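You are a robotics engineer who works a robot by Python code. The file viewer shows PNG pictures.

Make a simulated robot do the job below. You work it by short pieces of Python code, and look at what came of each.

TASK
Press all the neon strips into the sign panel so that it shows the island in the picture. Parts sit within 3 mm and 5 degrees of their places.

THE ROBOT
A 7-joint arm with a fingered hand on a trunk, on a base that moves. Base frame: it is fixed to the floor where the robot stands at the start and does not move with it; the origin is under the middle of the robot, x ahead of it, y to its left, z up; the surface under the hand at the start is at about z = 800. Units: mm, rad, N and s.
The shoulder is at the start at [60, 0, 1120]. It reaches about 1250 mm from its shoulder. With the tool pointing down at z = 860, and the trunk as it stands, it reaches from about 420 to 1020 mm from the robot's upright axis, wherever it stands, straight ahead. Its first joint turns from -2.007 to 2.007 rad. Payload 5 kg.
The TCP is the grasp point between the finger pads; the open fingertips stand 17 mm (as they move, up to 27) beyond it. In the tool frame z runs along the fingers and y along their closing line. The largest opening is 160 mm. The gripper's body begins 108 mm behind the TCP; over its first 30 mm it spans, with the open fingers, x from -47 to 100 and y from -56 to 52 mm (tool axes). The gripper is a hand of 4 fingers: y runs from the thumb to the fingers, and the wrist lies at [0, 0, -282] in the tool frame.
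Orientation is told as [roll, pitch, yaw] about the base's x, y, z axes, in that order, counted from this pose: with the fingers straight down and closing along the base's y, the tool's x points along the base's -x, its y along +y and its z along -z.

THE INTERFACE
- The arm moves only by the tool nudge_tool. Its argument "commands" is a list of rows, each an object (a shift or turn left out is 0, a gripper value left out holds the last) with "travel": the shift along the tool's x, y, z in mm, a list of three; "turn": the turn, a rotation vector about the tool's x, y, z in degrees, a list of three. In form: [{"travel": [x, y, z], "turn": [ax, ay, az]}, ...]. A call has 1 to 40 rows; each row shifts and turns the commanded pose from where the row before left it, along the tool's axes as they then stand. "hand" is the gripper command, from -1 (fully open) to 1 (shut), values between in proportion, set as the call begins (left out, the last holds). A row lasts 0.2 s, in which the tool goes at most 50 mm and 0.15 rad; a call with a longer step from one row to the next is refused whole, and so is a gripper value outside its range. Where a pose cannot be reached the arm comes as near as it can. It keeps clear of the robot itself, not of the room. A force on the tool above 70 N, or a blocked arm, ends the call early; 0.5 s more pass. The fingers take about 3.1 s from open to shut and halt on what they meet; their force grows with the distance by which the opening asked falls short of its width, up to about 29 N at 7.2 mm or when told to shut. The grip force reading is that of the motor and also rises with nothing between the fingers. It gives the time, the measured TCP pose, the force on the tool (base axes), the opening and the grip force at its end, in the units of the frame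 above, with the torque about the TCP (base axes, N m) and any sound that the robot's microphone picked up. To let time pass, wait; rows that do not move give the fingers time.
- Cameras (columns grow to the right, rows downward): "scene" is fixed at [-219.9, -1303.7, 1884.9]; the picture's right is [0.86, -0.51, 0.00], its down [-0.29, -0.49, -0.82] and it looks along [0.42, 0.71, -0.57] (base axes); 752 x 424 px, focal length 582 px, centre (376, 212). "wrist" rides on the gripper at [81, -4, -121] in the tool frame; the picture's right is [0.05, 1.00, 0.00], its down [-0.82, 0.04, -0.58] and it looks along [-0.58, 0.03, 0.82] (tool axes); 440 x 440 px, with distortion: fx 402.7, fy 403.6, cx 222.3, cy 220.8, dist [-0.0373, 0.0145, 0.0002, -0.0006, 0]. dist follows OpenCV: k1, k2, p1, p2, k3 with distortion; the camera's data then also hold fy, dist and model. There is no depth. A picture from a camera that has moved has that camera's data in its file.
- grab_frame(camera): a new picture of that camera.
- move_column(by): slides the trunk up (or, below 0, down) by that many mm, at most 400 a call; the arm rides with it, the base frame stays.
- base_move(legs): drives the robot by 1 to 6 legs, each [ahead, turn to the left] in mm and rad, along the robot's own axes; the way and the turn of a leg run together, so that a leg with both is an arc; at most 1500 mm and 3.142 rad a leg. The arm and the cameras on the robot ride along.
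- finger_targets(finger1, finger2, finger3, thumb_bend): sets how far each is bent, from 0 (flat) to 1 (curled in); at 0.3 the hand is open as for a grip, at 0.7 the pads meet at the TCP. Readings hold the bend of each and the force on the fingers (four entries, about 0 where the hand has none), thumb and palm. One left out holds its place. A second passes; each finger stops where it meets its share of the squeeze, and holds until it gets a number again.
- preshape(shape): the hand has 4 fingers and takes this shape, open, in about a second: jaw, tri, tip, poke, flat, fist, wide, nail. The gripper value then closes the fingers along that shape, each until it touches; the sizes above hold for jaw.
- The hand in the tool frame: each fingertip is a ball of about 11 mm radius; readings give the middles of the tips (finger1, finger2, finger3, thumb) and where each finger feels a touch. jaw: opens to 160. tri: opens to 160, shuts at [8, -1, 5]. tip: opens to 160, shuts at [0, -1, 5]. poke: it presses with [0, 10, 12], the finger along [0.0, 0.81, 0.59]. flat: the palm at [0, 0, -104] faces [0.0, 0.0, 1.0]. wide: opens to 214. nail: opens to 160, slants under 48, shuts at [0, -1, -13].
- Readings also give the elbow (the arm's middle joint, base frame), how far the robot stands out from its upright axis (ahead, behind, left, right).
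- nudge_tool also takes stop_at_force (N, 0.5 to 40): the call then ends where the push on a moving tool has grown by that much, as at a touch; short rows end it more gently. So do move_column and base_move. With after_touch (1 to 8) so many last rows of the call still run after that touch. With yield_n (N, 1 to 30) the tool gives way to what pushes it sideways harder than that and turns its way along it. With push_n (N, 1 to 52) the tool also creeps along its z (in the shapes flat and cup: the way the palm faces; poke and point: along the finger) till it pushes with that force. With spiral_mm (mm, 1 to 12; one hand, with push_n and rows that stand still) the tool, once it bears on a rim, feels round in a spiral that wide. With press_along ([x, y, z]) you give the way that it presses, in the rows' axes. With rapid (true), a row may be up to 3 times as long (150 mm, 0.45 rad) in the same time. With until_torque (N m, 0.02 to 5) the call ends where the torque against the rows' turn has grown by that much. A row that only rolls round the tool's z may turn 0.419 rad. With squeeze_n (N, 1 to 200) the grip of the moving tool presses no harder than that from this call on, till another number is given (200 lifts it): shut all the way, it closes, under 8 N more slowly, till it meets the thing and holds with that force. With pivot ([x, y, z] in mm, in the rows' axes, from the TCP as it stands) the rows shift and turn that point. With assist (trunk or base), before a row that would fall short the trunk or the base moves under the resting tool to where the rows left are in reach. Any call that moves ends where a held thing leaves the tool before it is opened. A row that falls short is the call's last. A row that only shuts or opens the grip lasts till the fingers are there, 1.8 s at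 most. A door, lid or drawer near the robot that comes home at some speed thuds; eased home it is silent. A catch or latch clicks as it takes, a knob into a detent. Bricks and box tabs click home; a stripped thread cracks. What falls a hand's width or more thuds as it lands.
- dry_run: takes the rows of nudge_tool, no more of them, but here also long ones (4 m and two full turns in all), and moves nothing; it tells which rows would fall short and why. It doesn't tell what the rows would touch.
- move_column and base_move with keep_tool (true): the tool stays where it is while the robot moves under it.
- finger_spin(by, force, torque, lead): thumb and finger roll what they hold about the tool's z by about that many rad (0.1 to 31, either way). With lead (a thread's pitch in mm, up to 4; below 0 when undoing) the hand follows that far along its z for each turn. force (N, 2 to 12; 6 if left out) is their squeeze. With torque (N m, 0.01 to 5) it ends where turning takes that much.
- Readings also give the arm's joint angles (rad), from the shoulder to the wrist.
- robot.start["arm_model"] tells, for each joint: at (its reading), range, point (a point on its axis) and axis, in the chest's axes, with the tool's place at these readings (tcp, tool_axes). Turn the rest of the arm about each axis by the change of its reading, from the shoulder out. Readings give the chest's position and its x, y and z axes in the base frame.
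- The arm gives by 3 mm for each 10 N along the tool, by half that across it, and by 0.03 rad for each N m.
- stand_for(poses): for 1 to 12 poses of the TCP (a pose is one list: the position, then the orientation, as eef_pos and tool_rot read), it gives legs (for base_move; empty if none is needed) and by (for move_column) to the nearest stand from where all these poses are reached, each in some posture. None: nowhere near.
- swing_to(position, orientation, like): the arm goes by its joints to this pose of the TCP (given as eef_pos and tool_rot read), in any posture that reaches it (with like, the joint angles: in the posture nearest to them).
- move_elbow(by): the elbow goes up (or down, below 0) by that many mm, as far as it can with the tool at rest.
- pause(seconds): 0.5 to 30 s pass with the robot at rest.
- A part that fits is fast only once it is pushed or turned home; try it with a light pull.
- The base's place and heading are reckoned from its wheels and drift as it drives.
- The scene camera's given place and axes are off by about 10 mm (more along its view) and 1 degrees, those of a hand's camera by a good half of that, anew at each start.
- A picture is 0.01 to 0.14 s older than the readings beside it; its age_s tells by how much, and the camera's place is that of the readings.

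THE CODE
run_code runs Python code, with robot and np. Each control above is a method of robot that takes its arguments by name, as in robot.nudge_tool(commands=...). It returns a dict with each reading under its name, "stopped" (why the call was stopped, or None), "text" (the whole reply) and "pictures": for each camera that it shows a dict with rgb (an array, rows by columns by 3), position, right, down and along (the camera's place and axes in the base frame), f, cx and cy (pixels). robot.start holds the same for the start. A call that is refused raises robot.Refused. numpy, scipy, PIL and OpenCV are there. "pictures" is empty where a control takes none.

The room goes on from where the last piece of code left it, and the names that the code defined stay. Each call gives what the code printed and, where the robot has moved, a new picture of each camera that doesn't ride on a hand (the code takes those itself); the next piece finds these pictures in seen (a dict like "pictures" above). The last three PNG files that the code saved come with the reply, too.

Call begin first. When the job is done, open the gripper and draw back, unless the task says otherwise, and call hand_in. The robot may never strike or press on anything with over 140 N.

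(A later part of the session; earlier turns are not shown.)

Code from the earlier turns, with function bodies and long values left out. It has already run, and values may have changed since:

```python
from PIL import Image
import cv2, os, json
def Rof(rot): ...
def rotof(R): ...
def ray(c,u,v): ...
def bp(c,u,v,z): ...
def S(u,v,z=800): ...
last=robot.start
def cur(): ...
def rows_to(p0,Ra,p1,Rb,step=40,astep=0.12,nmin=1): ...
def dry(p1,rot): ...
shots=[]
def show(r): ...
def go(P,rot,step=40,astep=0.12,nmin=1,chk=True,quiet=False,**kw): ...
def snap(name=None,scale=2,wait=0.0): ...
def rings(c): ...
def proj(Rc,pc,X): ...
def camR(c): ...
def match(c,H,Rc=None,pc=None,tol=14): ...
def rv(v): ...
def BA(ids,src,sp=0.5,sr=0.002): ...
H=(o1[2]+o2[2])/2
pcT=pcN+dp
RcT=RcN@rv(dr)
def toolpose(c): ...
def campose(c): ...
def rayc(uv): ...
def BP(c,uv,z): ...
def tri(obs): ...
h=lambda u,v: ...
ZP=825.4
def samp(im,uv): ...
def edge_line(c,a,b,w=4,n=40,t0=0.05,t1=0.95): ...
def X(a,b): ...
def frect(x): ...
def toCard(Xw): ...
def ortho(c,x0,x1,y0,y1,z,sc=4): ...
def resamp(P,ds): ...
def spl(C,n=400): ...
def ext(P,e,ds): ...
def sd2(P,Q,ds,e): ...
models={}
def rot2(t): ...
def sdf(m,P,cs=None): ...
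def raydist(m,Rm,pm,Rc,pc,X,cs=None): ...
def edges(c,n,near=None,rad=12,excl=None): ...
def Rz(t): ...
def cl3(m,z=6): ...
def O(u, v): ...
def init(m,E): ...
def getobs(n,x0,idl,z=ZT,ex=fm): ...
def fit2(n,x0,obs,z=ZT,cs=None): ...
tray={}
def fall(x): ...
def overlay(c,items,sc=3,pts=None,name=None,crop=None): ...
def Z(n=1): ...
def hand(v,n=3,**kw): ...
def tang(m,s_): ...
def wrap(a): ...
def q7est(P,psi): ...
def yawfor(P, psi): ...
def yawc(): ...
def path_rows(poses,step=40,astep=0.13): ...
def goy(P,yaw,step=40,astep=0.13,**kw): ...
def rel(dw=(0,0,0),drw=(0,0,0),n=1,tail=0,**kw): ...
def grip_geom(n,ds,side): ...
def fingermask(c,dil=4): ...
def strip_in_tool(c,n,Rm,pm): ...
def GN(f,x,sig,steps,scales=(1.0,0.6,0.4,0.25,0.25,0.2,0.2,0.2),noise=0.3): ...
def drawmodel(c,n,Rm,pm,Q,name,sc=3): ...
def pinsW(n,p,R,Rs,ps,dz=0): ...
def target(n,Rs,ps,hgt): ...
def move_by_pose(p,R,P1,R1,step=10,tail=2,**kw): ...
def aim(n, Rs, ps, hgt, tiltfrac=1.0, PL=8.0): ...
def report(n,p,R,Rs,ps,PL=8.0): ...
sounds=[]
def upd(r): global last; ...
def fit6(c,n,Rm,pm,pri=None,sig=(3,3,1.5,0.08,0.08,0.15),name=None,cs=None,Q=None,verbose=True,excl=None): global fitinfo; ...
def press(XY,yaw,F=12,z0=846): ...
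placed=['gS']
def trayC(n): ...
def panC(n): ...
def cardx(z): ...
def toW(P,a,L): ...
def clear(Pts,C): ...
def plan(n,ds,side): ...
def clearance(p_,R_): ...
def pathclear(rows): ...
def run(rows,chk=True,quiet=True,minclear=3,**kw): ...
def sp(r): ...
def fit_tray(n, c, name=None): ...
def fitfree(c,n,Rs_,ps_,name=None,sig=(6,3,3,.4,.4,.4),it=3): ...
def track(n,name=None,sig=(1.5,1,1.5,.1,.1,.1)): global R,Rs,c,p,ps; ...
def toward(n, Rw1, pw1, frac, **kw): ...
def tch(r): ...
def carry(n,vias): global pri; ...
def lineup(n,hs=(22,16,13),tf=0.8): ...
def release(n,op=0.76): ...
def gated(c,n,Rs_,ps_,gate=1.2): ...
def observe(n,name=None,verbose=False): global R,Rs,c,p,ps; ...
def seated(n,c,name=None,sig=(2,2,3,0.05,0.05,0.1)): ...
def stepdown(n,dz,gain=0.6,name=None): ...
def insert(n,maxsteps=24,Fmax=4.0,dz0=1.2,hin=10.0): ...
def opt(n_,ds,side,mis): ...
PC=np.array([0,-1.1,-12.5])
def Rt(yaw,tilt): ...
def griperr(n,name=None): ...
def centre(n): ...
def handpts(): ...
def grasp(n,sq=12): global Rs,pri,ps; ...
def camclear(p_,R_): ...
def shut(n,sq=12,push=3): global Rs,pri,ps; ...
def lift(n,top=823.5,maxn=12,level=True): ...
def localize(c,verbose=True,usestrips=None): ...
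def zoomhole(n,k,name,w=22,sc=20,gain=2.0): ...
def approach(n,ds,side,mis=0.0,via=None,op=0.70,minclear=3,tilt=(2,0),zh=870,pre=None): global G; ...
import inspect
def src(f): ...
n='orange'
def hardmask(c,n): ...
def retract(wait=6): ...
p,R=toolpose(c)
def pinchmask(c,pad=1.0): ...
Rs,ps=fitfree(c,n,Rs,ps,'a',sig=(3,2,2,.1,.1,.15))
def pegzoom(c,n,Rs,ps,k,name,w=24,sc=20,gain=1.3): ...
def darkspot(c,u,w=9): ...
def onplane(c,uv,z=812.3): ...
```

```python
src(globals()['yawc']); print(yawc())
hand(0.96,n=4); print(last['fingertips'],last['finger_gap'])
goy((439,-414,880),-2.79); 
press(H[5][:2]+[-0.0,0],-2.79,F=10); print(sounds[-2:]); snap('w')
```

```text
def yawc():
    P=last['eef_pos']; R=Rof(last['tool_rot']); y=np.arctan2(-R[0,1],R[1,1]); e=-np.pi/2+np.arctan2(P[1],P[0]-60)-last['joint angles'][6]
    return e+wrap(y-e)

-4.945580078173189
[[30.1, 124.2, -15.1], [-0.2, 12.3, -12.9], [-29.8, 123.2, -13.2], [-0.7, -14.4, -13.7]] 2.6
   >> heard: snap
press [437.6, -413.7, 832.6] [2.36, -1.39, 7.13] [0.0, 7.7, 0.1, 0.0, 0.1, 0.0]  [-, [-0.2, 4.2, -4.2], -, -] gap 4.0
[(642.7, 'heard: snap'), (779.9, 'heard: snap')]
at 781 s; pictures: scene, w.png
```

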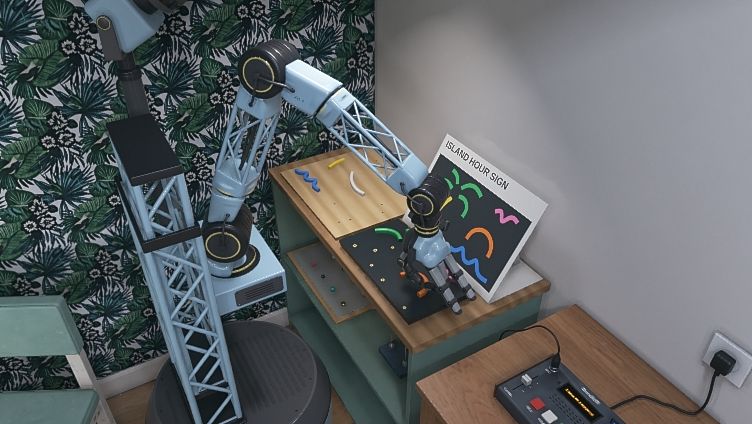

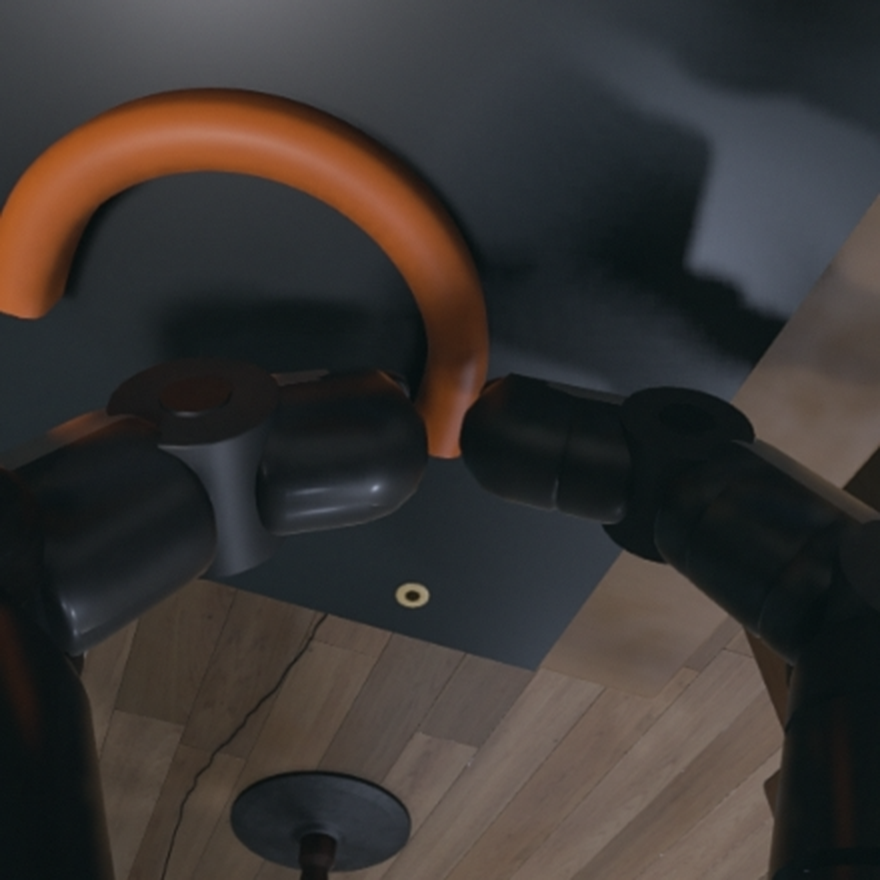

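```python
goy((439,-375,862),-3.15); press(H[6][:2]+[0.3,1.0],-3.45,F=9); goy((440,-340,900),-3.14); rel(tail=1)
c=shots[snap()]; localize(c); seated(n,c,'c',sig=(0.3,0.3,3,0.05,0.05,0.02)); print(sounds[-2:],placed)
for ds in (-6,-3,0,3,6): plan('white',ds,1); opt('white',ds,1,0)
```

```text
press [439.2, -336.5, 831.0] [-2.26, -1.25, 8.04] [0.0, 7.0, 0.0, 0.0, 1.2, 0.0]  [-, [6.1, 4.7, -3.4], -, [4.7, -6.6, -2.9]] gap 4.2
loc [] [('gR', 82), ('orange', 174)] rms 0.07 d [-1.12  1.06  0.12] [ 0.   0.5 -4.5] b 0.11 p [ 436.5  -338.35  899.17]
orange base - socket [[-0.5, -0.3, -0.6], [-0.2, -0.3, -0.5]] tilt [0.  0.1] 273
[(642.7, 'heard: snap'), (779.9, 'heard: snap')] ['gS', 'gT', 'gR', 'pink', 'gL', 'orange']
white ds-6 s1 pick q7 0.48 place q7 2.60 | tray: | panel: pinch:yellow-13
white -6 1 0 q7 0.48 2.60 pick {} [[644.0, 81.0], [655.0, 140.0]] place {} [[262.0, -166.0], [262.0, -226.0]] com [6. 6.] pins [[-43.0, 8.0], [55.0, 10.0]]
white ds-3 s1 pick q7 0.50 place q7 2.61 | tray: | panel: pinch:yellow-16
white -3 1 0 q7 0.50 2.61 pick {} [[643.0, 82.0], [656.0, 141.0]] place {} [[263.0, -167.0], [262.0, -227.0]] com [3. 6.] pins [[-46.0, 8.0], [52.0, 9.0]]
white ds+0 s1 pick q7 0.52 place q7 2.62 | tray: | panel: pinch:yellow-14
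white 0 1 0 q7 0.52 2.62 pick {} [[643.0, 83.0], [657.0, 141.0]] place {} [[263.0, -168.0], [261.0, -228.0]] com [0. 6.] pins [[-49.0, 9.0], [49.0, 8.0]]
white ds+3 s1 pick q7 0.54 place q7 2.63 | tray: | panel: pinch:yellow-11
white 3 1 0 q7 0.54 2.63 pick {} [[643.0, 84.0], [657.0, 142.0]] place {} [[263.0, -169.0], [261.0, -229.0]] com [-3.  6.] pins [[-52.0, 10.0], [47.0, 7.0]]
white ds+6 s1 pick q7 0.57 place q7 2.64 | tray: | panel: pinch:yellow-7
white 6 1 0 q7 0.57 2.64 pick {} [[642.0, 84.0], [658.0, 142.0]] place {} [[264.0, -169.0], [260.0, -229.0]] com [-5.  6.] pins [[-55.0, 11.0], [44.0, 7.0]]
at 791 s; pictures: scene, c.png
```

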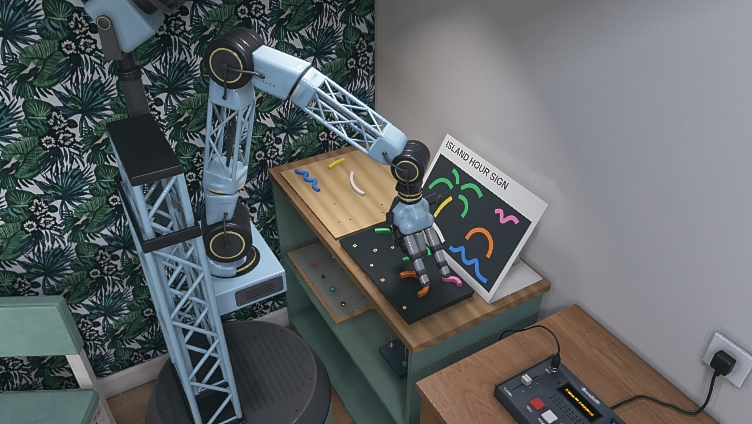

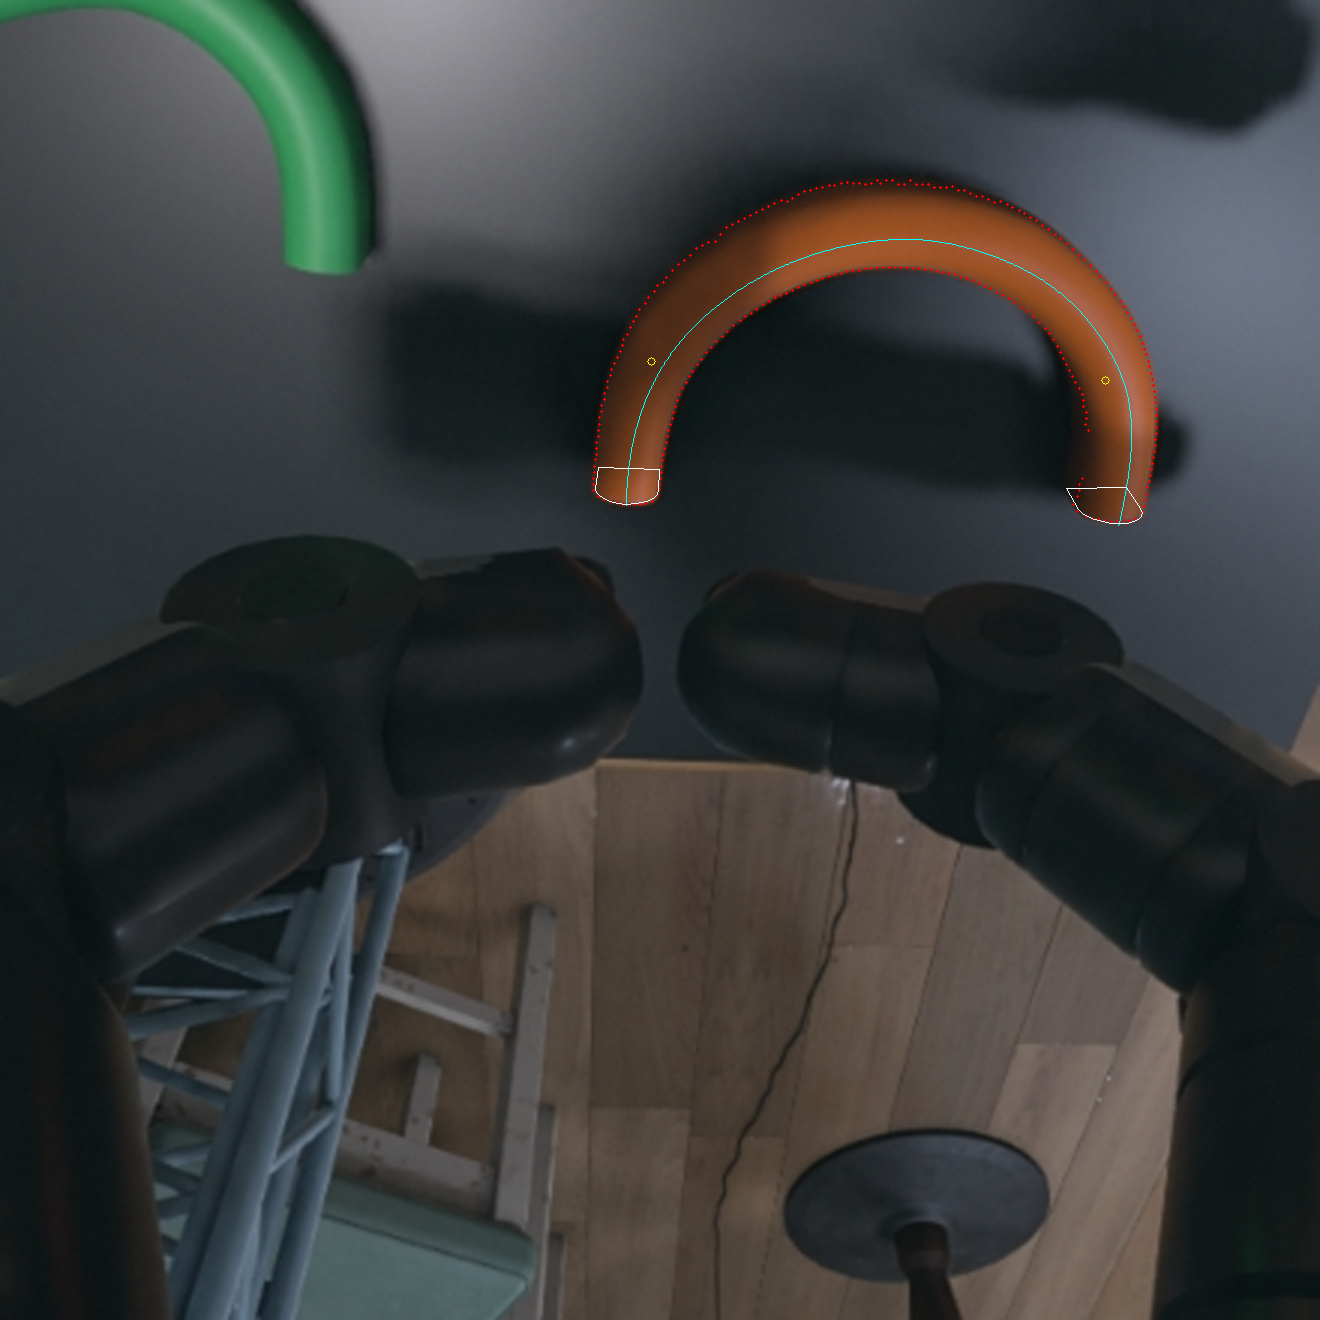

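```python
hand(0.7,n=3); ids=[]
for P,yw in (((420,-330,900),-4.4),((410,-250,900),-4.7),((400,-180,910),-2.0)):
    goy(P,yw); rel(tail=2); ids.append(snap('w')); localize(shots[ids[-1]])
def panelfit(ids):
    D=[]
    for i in ids:
        c=shots[i]; p_,R_=toolpose(c); D.append((R_@RcT,p_+R_@pcT,[a[0] for a in c['m']],np.array([a[1] for a in c['m']])))
    o=np.array([450,-290,0.])
    def f(x): return np.concatenate([(proj(Rc,pc,(H[k]-o)@Rz(x[2]).T+o+[x[0],x[1],0])-uv).ravel() for Rc,pc,k,uv in D if len(k)])
    x,res,sd=GN(f,np.zeros(3),[5,5,.05],[.1,.1,.001],scales=(5,3,2,2)); print(x,np.sqrt((res**2).mean()),len(res)); return x
PX=panelfit(ids); [panelfit([i]) for i in ids if len(shots[i]['m'])>1]
```

```text
loc [1, 2, 4, 3] [] rms 0.09 d [-1.16  1.18  0.36] [-0.9  0.9 -5. ] b 0.0 p [ 420.16 -331.29  900.88]
loc [2, 7, 4, 3] [] rms 0.09 d [-0.51  0.86 -0.02] [ 0.1  0.6 -4.1] b 0.0 p [ 408.44 -248.78  901.53]
loc [3, 7, 4, 1, 0] [] rms 0.07 d [-0.17  1.2   0.82] [-1.2 -0.1 -6.5] b 0.0 p [ 400.57 -179.2   908.94]
[ 1.01262048 -0.58299588  0.00699789] 0.4008723876764471 26
[ 1.20183466 -1.0894114   0.00664262] 0.042446128749291184 8
[ 0.82061602 -0.64295434  0.00525653] 0.058678791306267755 8
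[ 0.96740316 -0.36555997  0.00686987] 0.4288859404546789 10
at 803 s; pictures: scene, w.png
```

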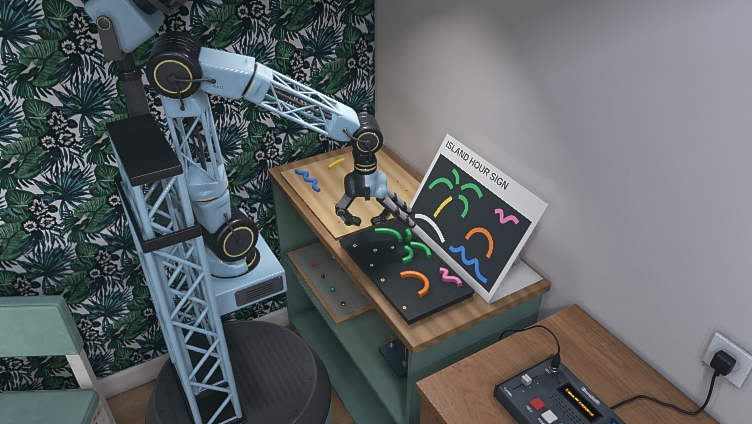

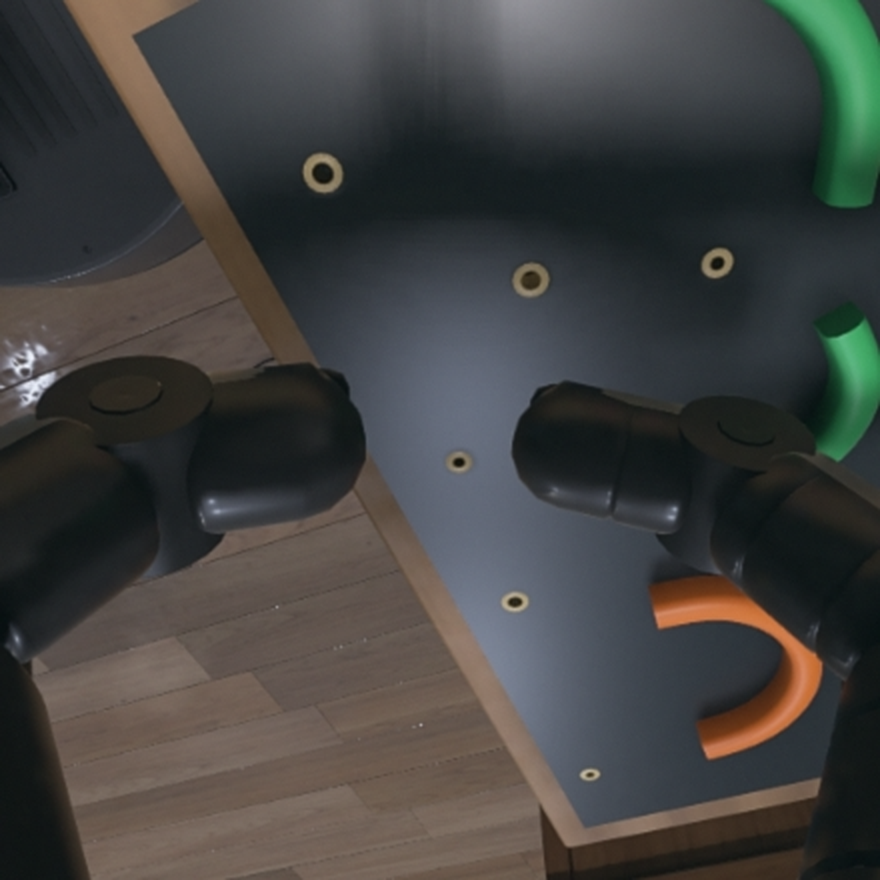

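```python
PX=np.array([1.0,-0.65,0.0063]); PO=np.array([450,-290,0.])
def toolposeP(c):
    p_,R_=toolpose(c); Q=Rz(-PX[2]); return Q@(p_-PO-[PX[0],PX[1],0])+PO,Q@R_
def P2B(P):
    P=np.array(P,float); k=len(P); P3=np.r_[P,0][:3] if k==2 else P
    return (Rz(PX[2])@(P3-PO)+PO+[PX[0],PX[1],0])[:k]
s=inspect.getsource(localize).replace('p,R=toolpose(c)','p,R=toolposeP(c)'); exec(s); loc_src=s
for i in ids: localize(shots[i])
def release(n,op=0.76):
    for k in range(5):
        if last['mean force'][2]<0.6: break
        rel((0,0,0.6),tail=3)
    print('unloaded',last['mean force'])
    r=hand(op,n=4); print('open',r['finger_gap'],r['finger forces'],r['mean force'])
    r=rel((0,0,26),n=3,tail=2); show(r)
    c=shots[snap()]; localize(c); seated(n,c,'c',sig=(0.3,0.3,3,0.05,0.05,0.02)); placed.append(n)
    rel((0,0,50),n=2)
n='white'
g,Pt,yt,Pp,yp=grip_geom(n,0,1); print(Pt,yt,Pp,yp)
goy((480,20,900),yt); goy(np.r_[Pt,870],yt,quiet=False); rel(tail=2); c=shots[snap()]; x,_,_=fit_tray(n,c,'a'); print(x,tray[n][1],fitinfo)
```

```text
loc [1, 2, 4, 3] [] rms 0.04 d [-0.18  0.4   0.06] [ 0.   0.  -0.3] b 0.0 p [ 419.88 -331.24  900.58]
loc [2, 7, 4, 3] [] rms 0.05 d [ 0.1  -0.02 -0.07] [ 0.1 -0.3  0.8] b 0.0 p [ 408.3  -248.74  901.47]
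loc [3, 7, 4, 1, 0] [] rms 0.05 d [0.15 0.25 0.83] [-1.2 -0.1 -0.6] b 0.0 p [ 400.59 -179.18  908.96]
[529.26898745 140.28251589] -1.800411310981052 [ 386.08370591 -201.47830504] -4.74109897531639
t 805.4 pos [527.0, 141.3, 868.8] rot [0.0, -0.002, -1.797] F [0.0, -0.5, -0.3] T [0.06, 0.01, 0.01] gap 22.9 ff 0.1 stop None
  clear {'wall': 109.5, 'lwall': 176.5, 'card': 56.3} q7 0.499
[538.38671153 137.63297314   2.92089534] [537.75996988 138.37155448   2.94068766] {'N': 266, 'med': np.float64(0.09293784090679891), 'b': np.float64(-0.1648517396734744), 'x': array([-0.46639828,  0.9288186 , -0.00893737,  0.00233368,  0.00136109,
        0.01980051, -0.16485174])}
at 806 s; pictures: scene, a.png
```

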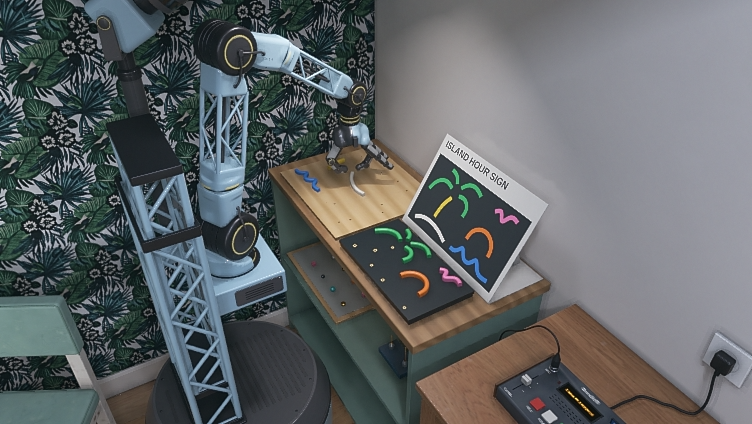

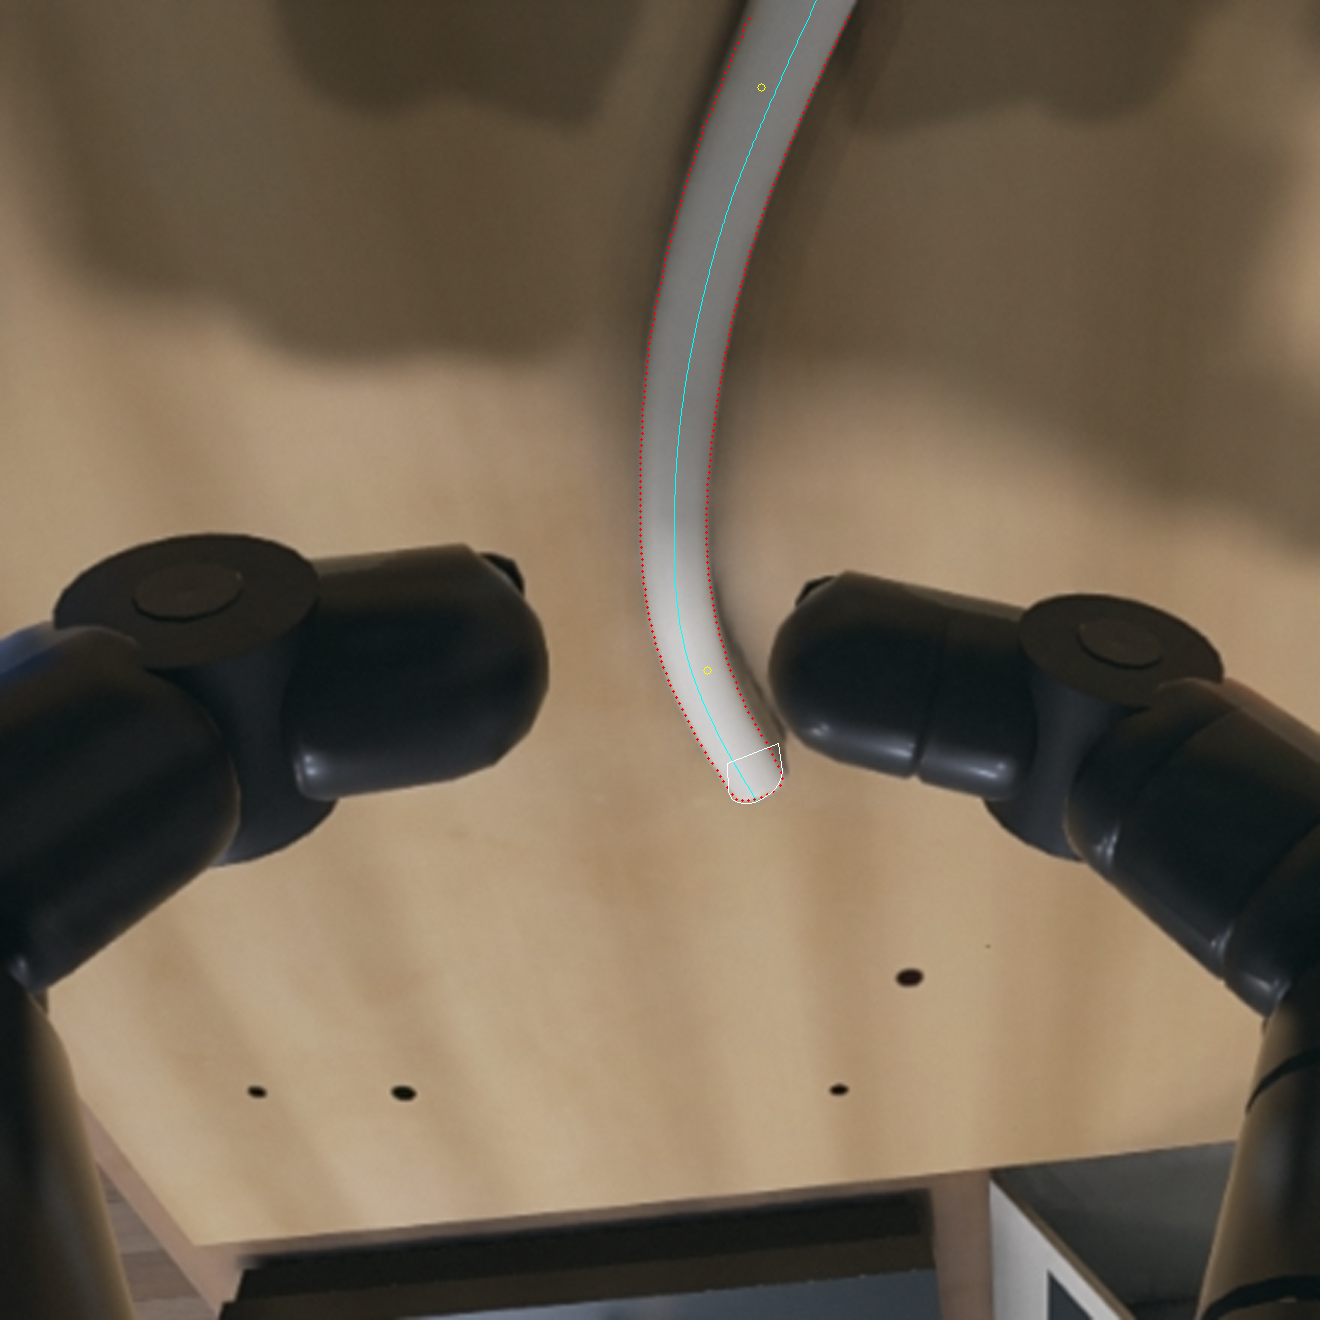

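```python
tray[n]=(0,x); iw0=len(shots)-1
approach(n,0,1,tilt=(2,0),op=0.72); centre(n); iw1=len(shots)-1; x,_,_=fit_tray(n,shots[iw1],'a'); print(x,fitinfo['med'],fitinfo['b'])
```

```text
t 807.5 pos [532.9, 140.1, 870.1] rot [0.032, -0.001, -1.821] F [0.1, 0.0, -1.0] T [-0.02, 0.0, -0.02] gap 22.8 ff 0.0 stop None
  clear {'wall': 107.9, 'lwall': 175.5, 'card': 163.7} q7 0.536
tray [538.387 137.633   2.921] [538.503 136.682   2.927] 263 0.09
grip err [  0.8   0.6 -25.2] [531.6, 139.3, 828.6] [0.04, 0.47, 0.12] [0.0, 0.0, 0.0, 0.1, 0.0, 0.0] 
grip err [ -0.4   0.5 -17.8] [531.1, 138.3, 818.5] [-0.02, 0.17, -0.3] [0.0, 0.0, 0.1, 0.0, 0.1, 0.0] 
grip err [-0.4 -0.2 -7.5] [531.5, 138.3, 814.7] [0.27, 0.14, -0.15] [0.1, 0.0, 0.0, 0.1, 0.0, 0.1] 
grip err [-0.2 -0.4 -2.7] {'wall': 108, 'lwall': 177, 'card': 163} 0.52
grip err [-0.3 -0.7 -2.7] -0.1
[538.53299356 135.75517188   2.92818203] 0.1542336774510975 -0.31427049662038975
at 814 s; pictures: scene, b.png, a.png
```

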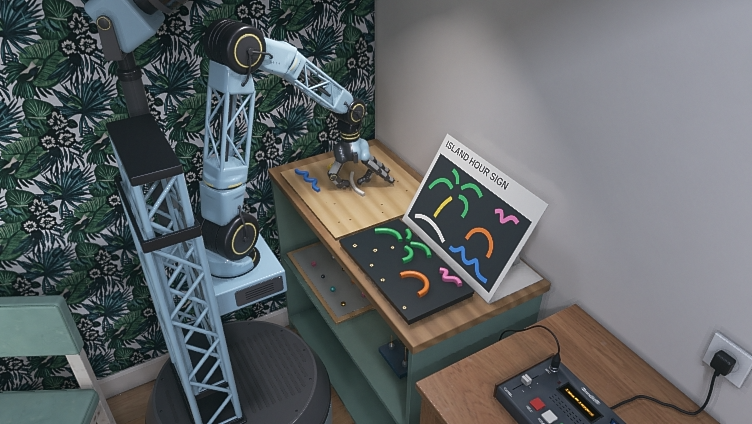

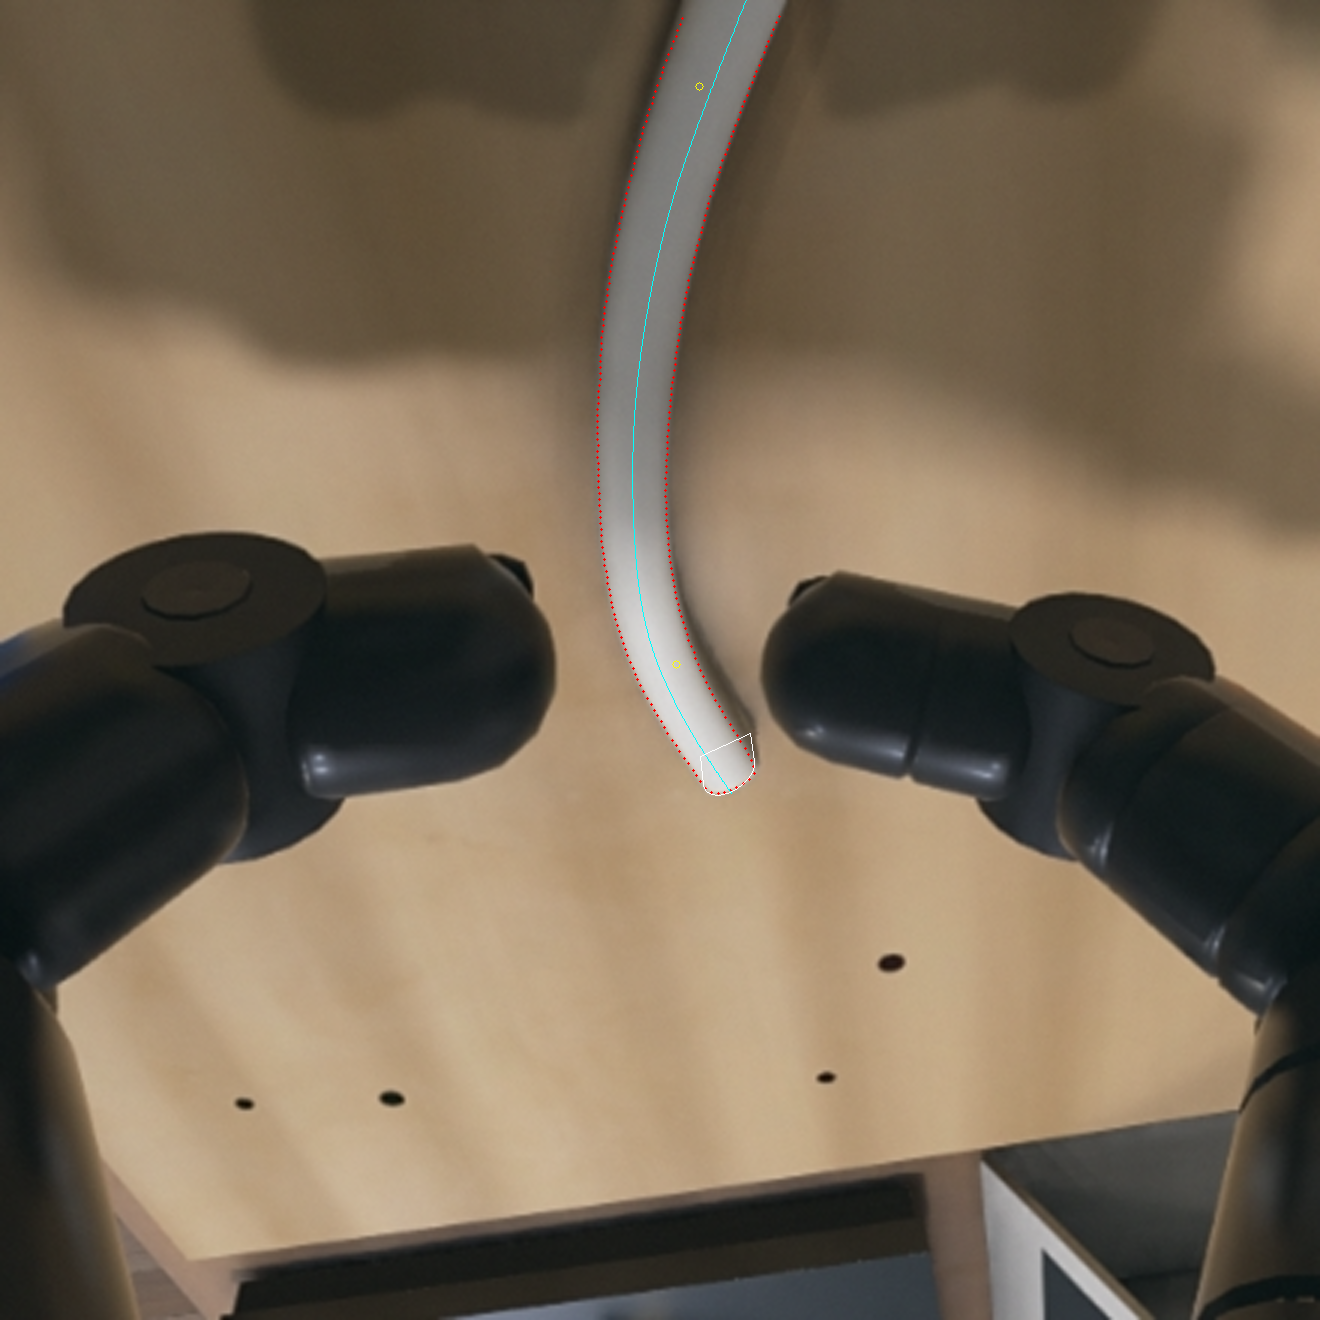

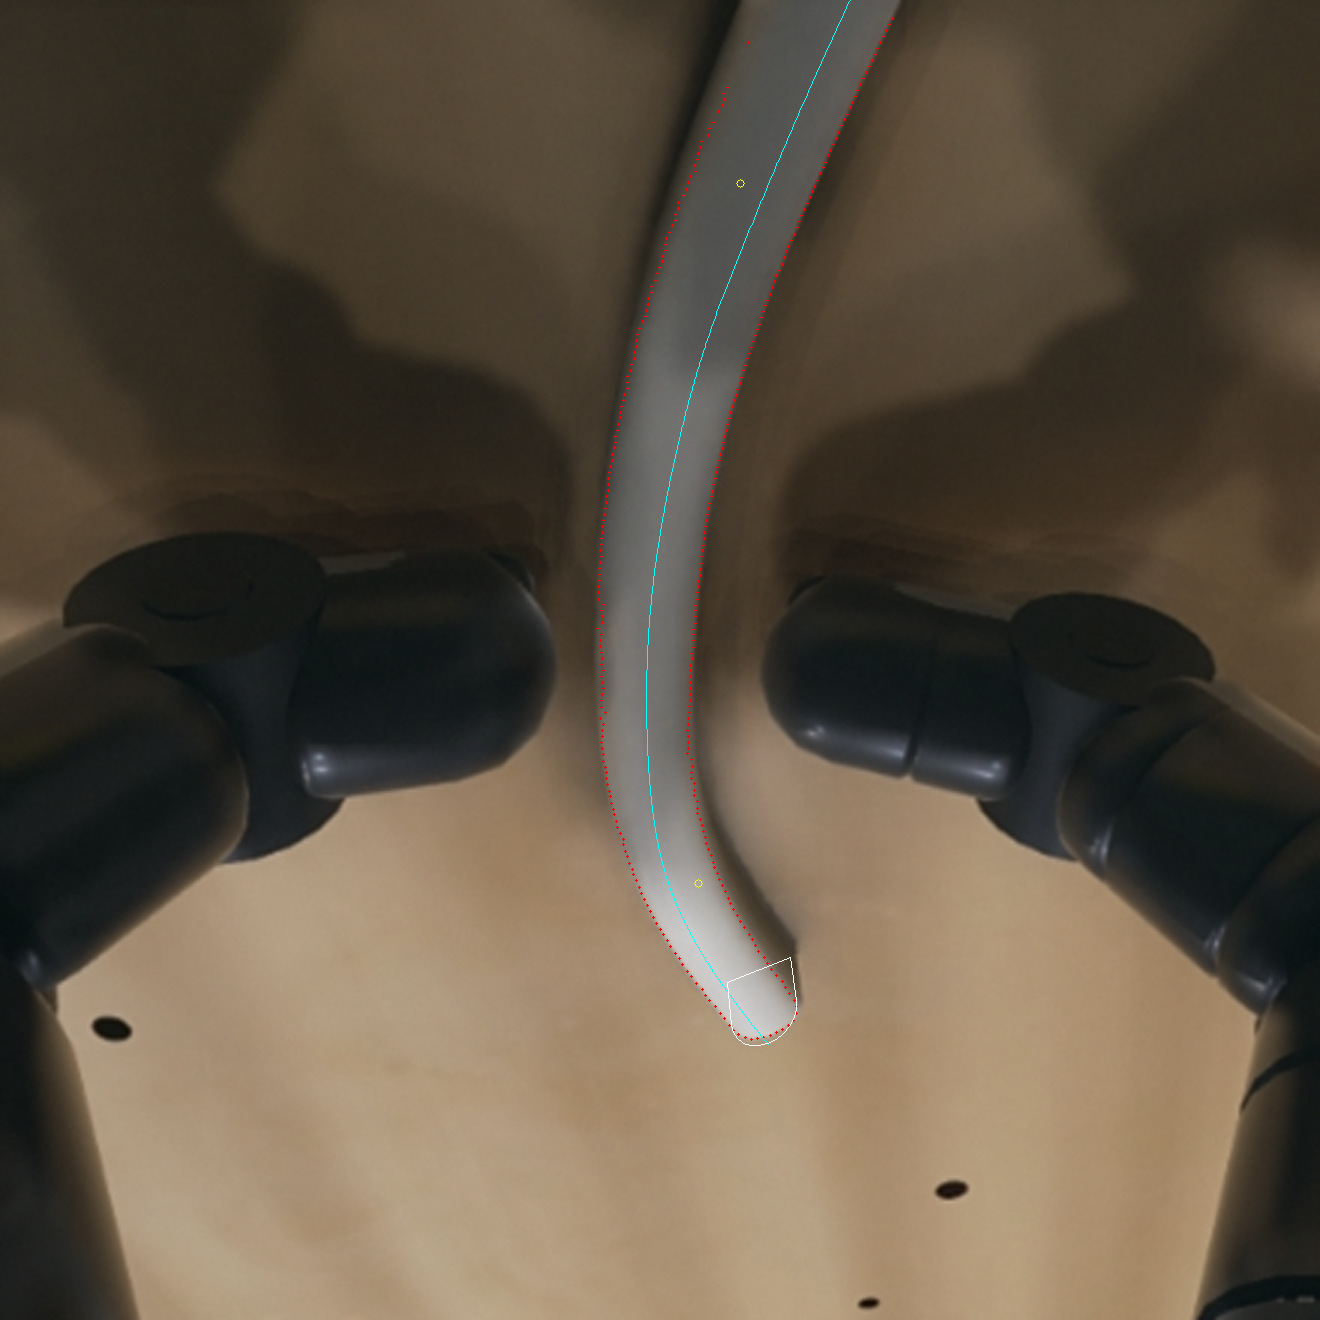

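```python
def reposition(n,ds,side,mis=0.0,tilt=(2,0),z=814.5):
    global G
    g,Pt,yt,Pp,yp=grip_geom(n,ds,side); G=dict(n=n,g=g,yp=yp+mis,yt=yt+mis,ds=ds,side=side,mis=mis,tilt=tilt)
    R1=Rt(yt+mis,tilt); off=(R1@PC)[:2]
    run(path_rows([(np.r_[Pt-off,z+2],R1)],step=2,astep=0.02),stop_at_force=3); rel((0,0,-1.5),tail=2)
tray[n]=(0,np.array([538.5,136.9,2.926]))
reposition(n,5.5,1); centre(n); iw1=len(shots)-1; x,Rs_,ps_=fit_tray(n,shots[iw1],'a'); print(x,fitinfo['med'],fitinfo['b'],last['eef_pos'],last['tool_rot'],models[n]['L'])
c=shots[iw1]; Image.fromarray(cv2.resize((255*(c['rgb'][0:380,170:330]/255.)**0.6).astype(np.uint8),None,fx=3.5,fy=3.5,interpolation=cv2.INTER_CUBIC)).save('b.png')
```

```text
grip err [ 0.9  0.3 -2.6] 0.7
grip err [ 0.8  0.3 -2.6] 0.7
grip err [-0.1  0.8 -1.6] -0.3
[538.08693893 137.26268816   2.92163879] 0.19416680119958812 -0.31282572768222355 [532.5, 142.6, 812.6] [0.033, -0.001, -1.847] 144.83662206469745
at 818 s; pictures: scene, a.png, b.png
```

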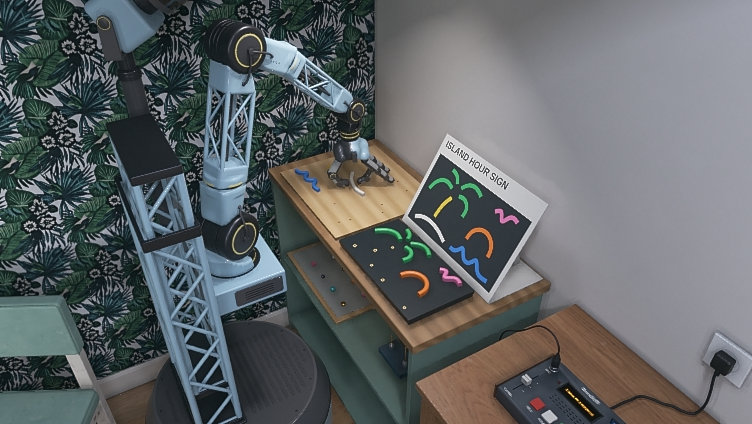

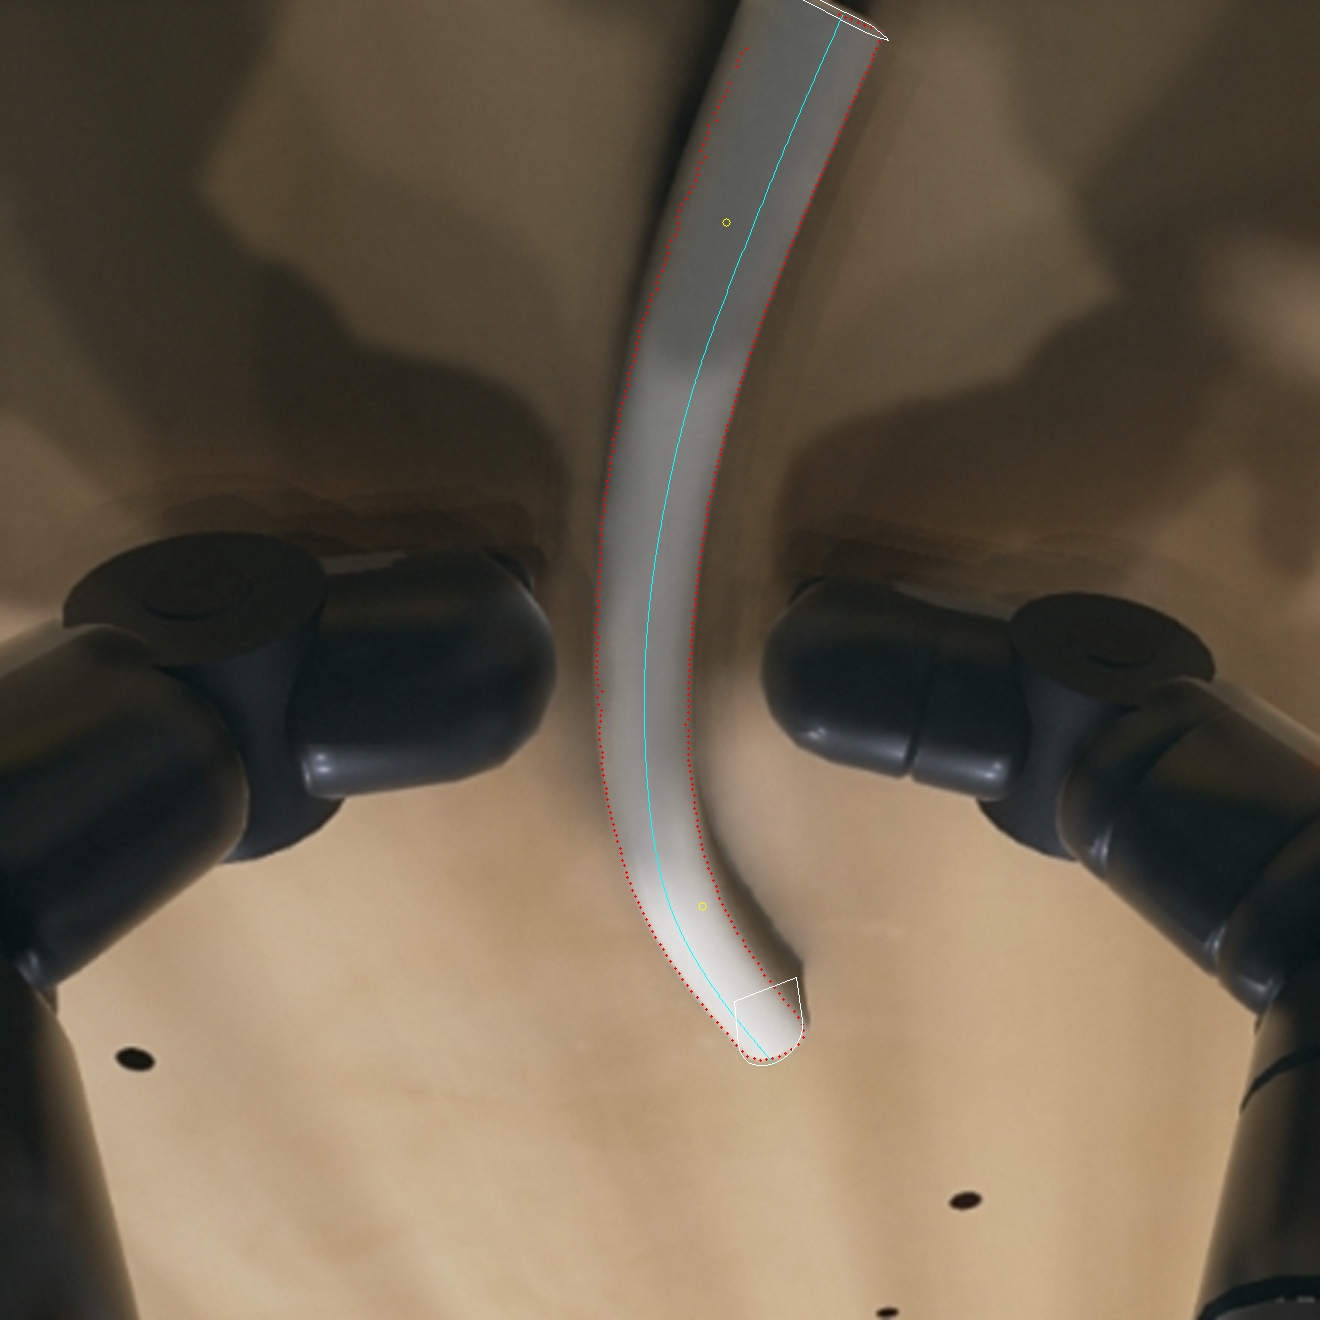

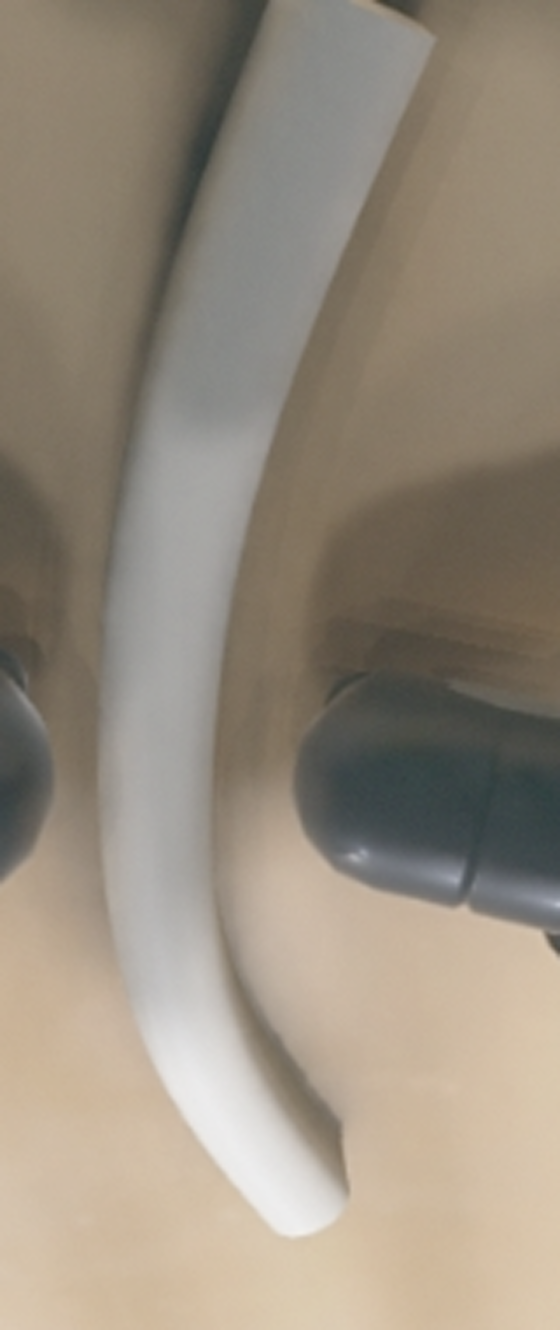

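```python
def zcontact(m,Rm,pm,X):
    o=Rm.T@(pcT-pm); d=X@RcT.T@Rm; zs=np.linspace(-2,15,52); t=(zs[None]-o[2])/d[:,2:3]
    return zs[sdf(m,o+d[:,None,:]*t[...,None]).argmin(1)]
TOPONLY=False
_fit60=fit6
def fit6(c,n,Rm,pm,pri=None,sig=(3,3,1.5,0.08,0.08,0.15),name=None,cs=None,Q=None,verbose=True,excl=None):
    m=models[n]
    if Q is None: Q=edges(c,n,proj(RcT,pcT,cl3(m,8)@Rm.T+pm),excl=pinchmask(c) if excl is None else excl)
    if TOPONLY and n=='white':
        z=zcontact(m,Rm,pm,rayc(Q)); Q=Q[(z>6)|(Q[:,1]<14)]
    return _fit60(c,n,Rm,pm,pri,sig,name,cs,Q,verbose,excl)
TOPONLY=True
for i in (iw0,iw1):
    x,Rs_,ps_=fit_tray(n,shots[i],'b'); print(x,fitinfo['med'],fitinfo['b'],fitinfo['N'])
tray[n]=(0,x); xw=x.copy()
RET=0.0; shut(n)
```

```text
[538.51717958 137.97087794   2.92126835] 0.06412030536335761 -0.07954597492756127 165
[538.06771279 137.23286395   2.92871934] 0.05795263656074911 -0.014792446522367558 213
touch [533.7, 143.6, 812.0] [-0.3, -0.4, 1.0] [0.0, 0.0, 0.1, 0.1, 0.9, 0.0]  [-, -, -, [0.4, -23.4, -0.7]]
[533.2, 143.5, 811.4] [-1.2, 0.3, 6.1] [2.7, 7.0, 3.0, 0.0, 11.4, 0.0] 5.7 12.2  [[30.0, 109.0, 5.5], [0.0, 3.4, -9.4], [-29.7, 110.5, 4.8], [-1.1, -7.7, -8.9]] [0.15, 0.74, 0.14, 0.58]
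spare [30.3, 121.1, -11.1] [-29.9, 120.7, -10.3] [-0.77, -0.44, 3.88] [0.0, 10.2, 0.1, 0.0, 10.9, 0.0]  [-, [-0.2, 4.7, -10.3], -, [0.4, -8.9, -10.3]]
base [[527.5, 90.1, 812.4], [549.8, 186.0, 812.9]] tips [[527.3, 90.2], [549.6, 186.1]] tilt [ 1.1 -0.6] F [-0.77, -0.44, 3.88] [0.0, 10.2, 0.1, 0.0, 10.9, 0.0] med 0.07
at 829 s; pictures: scene, b.png, a.png
```

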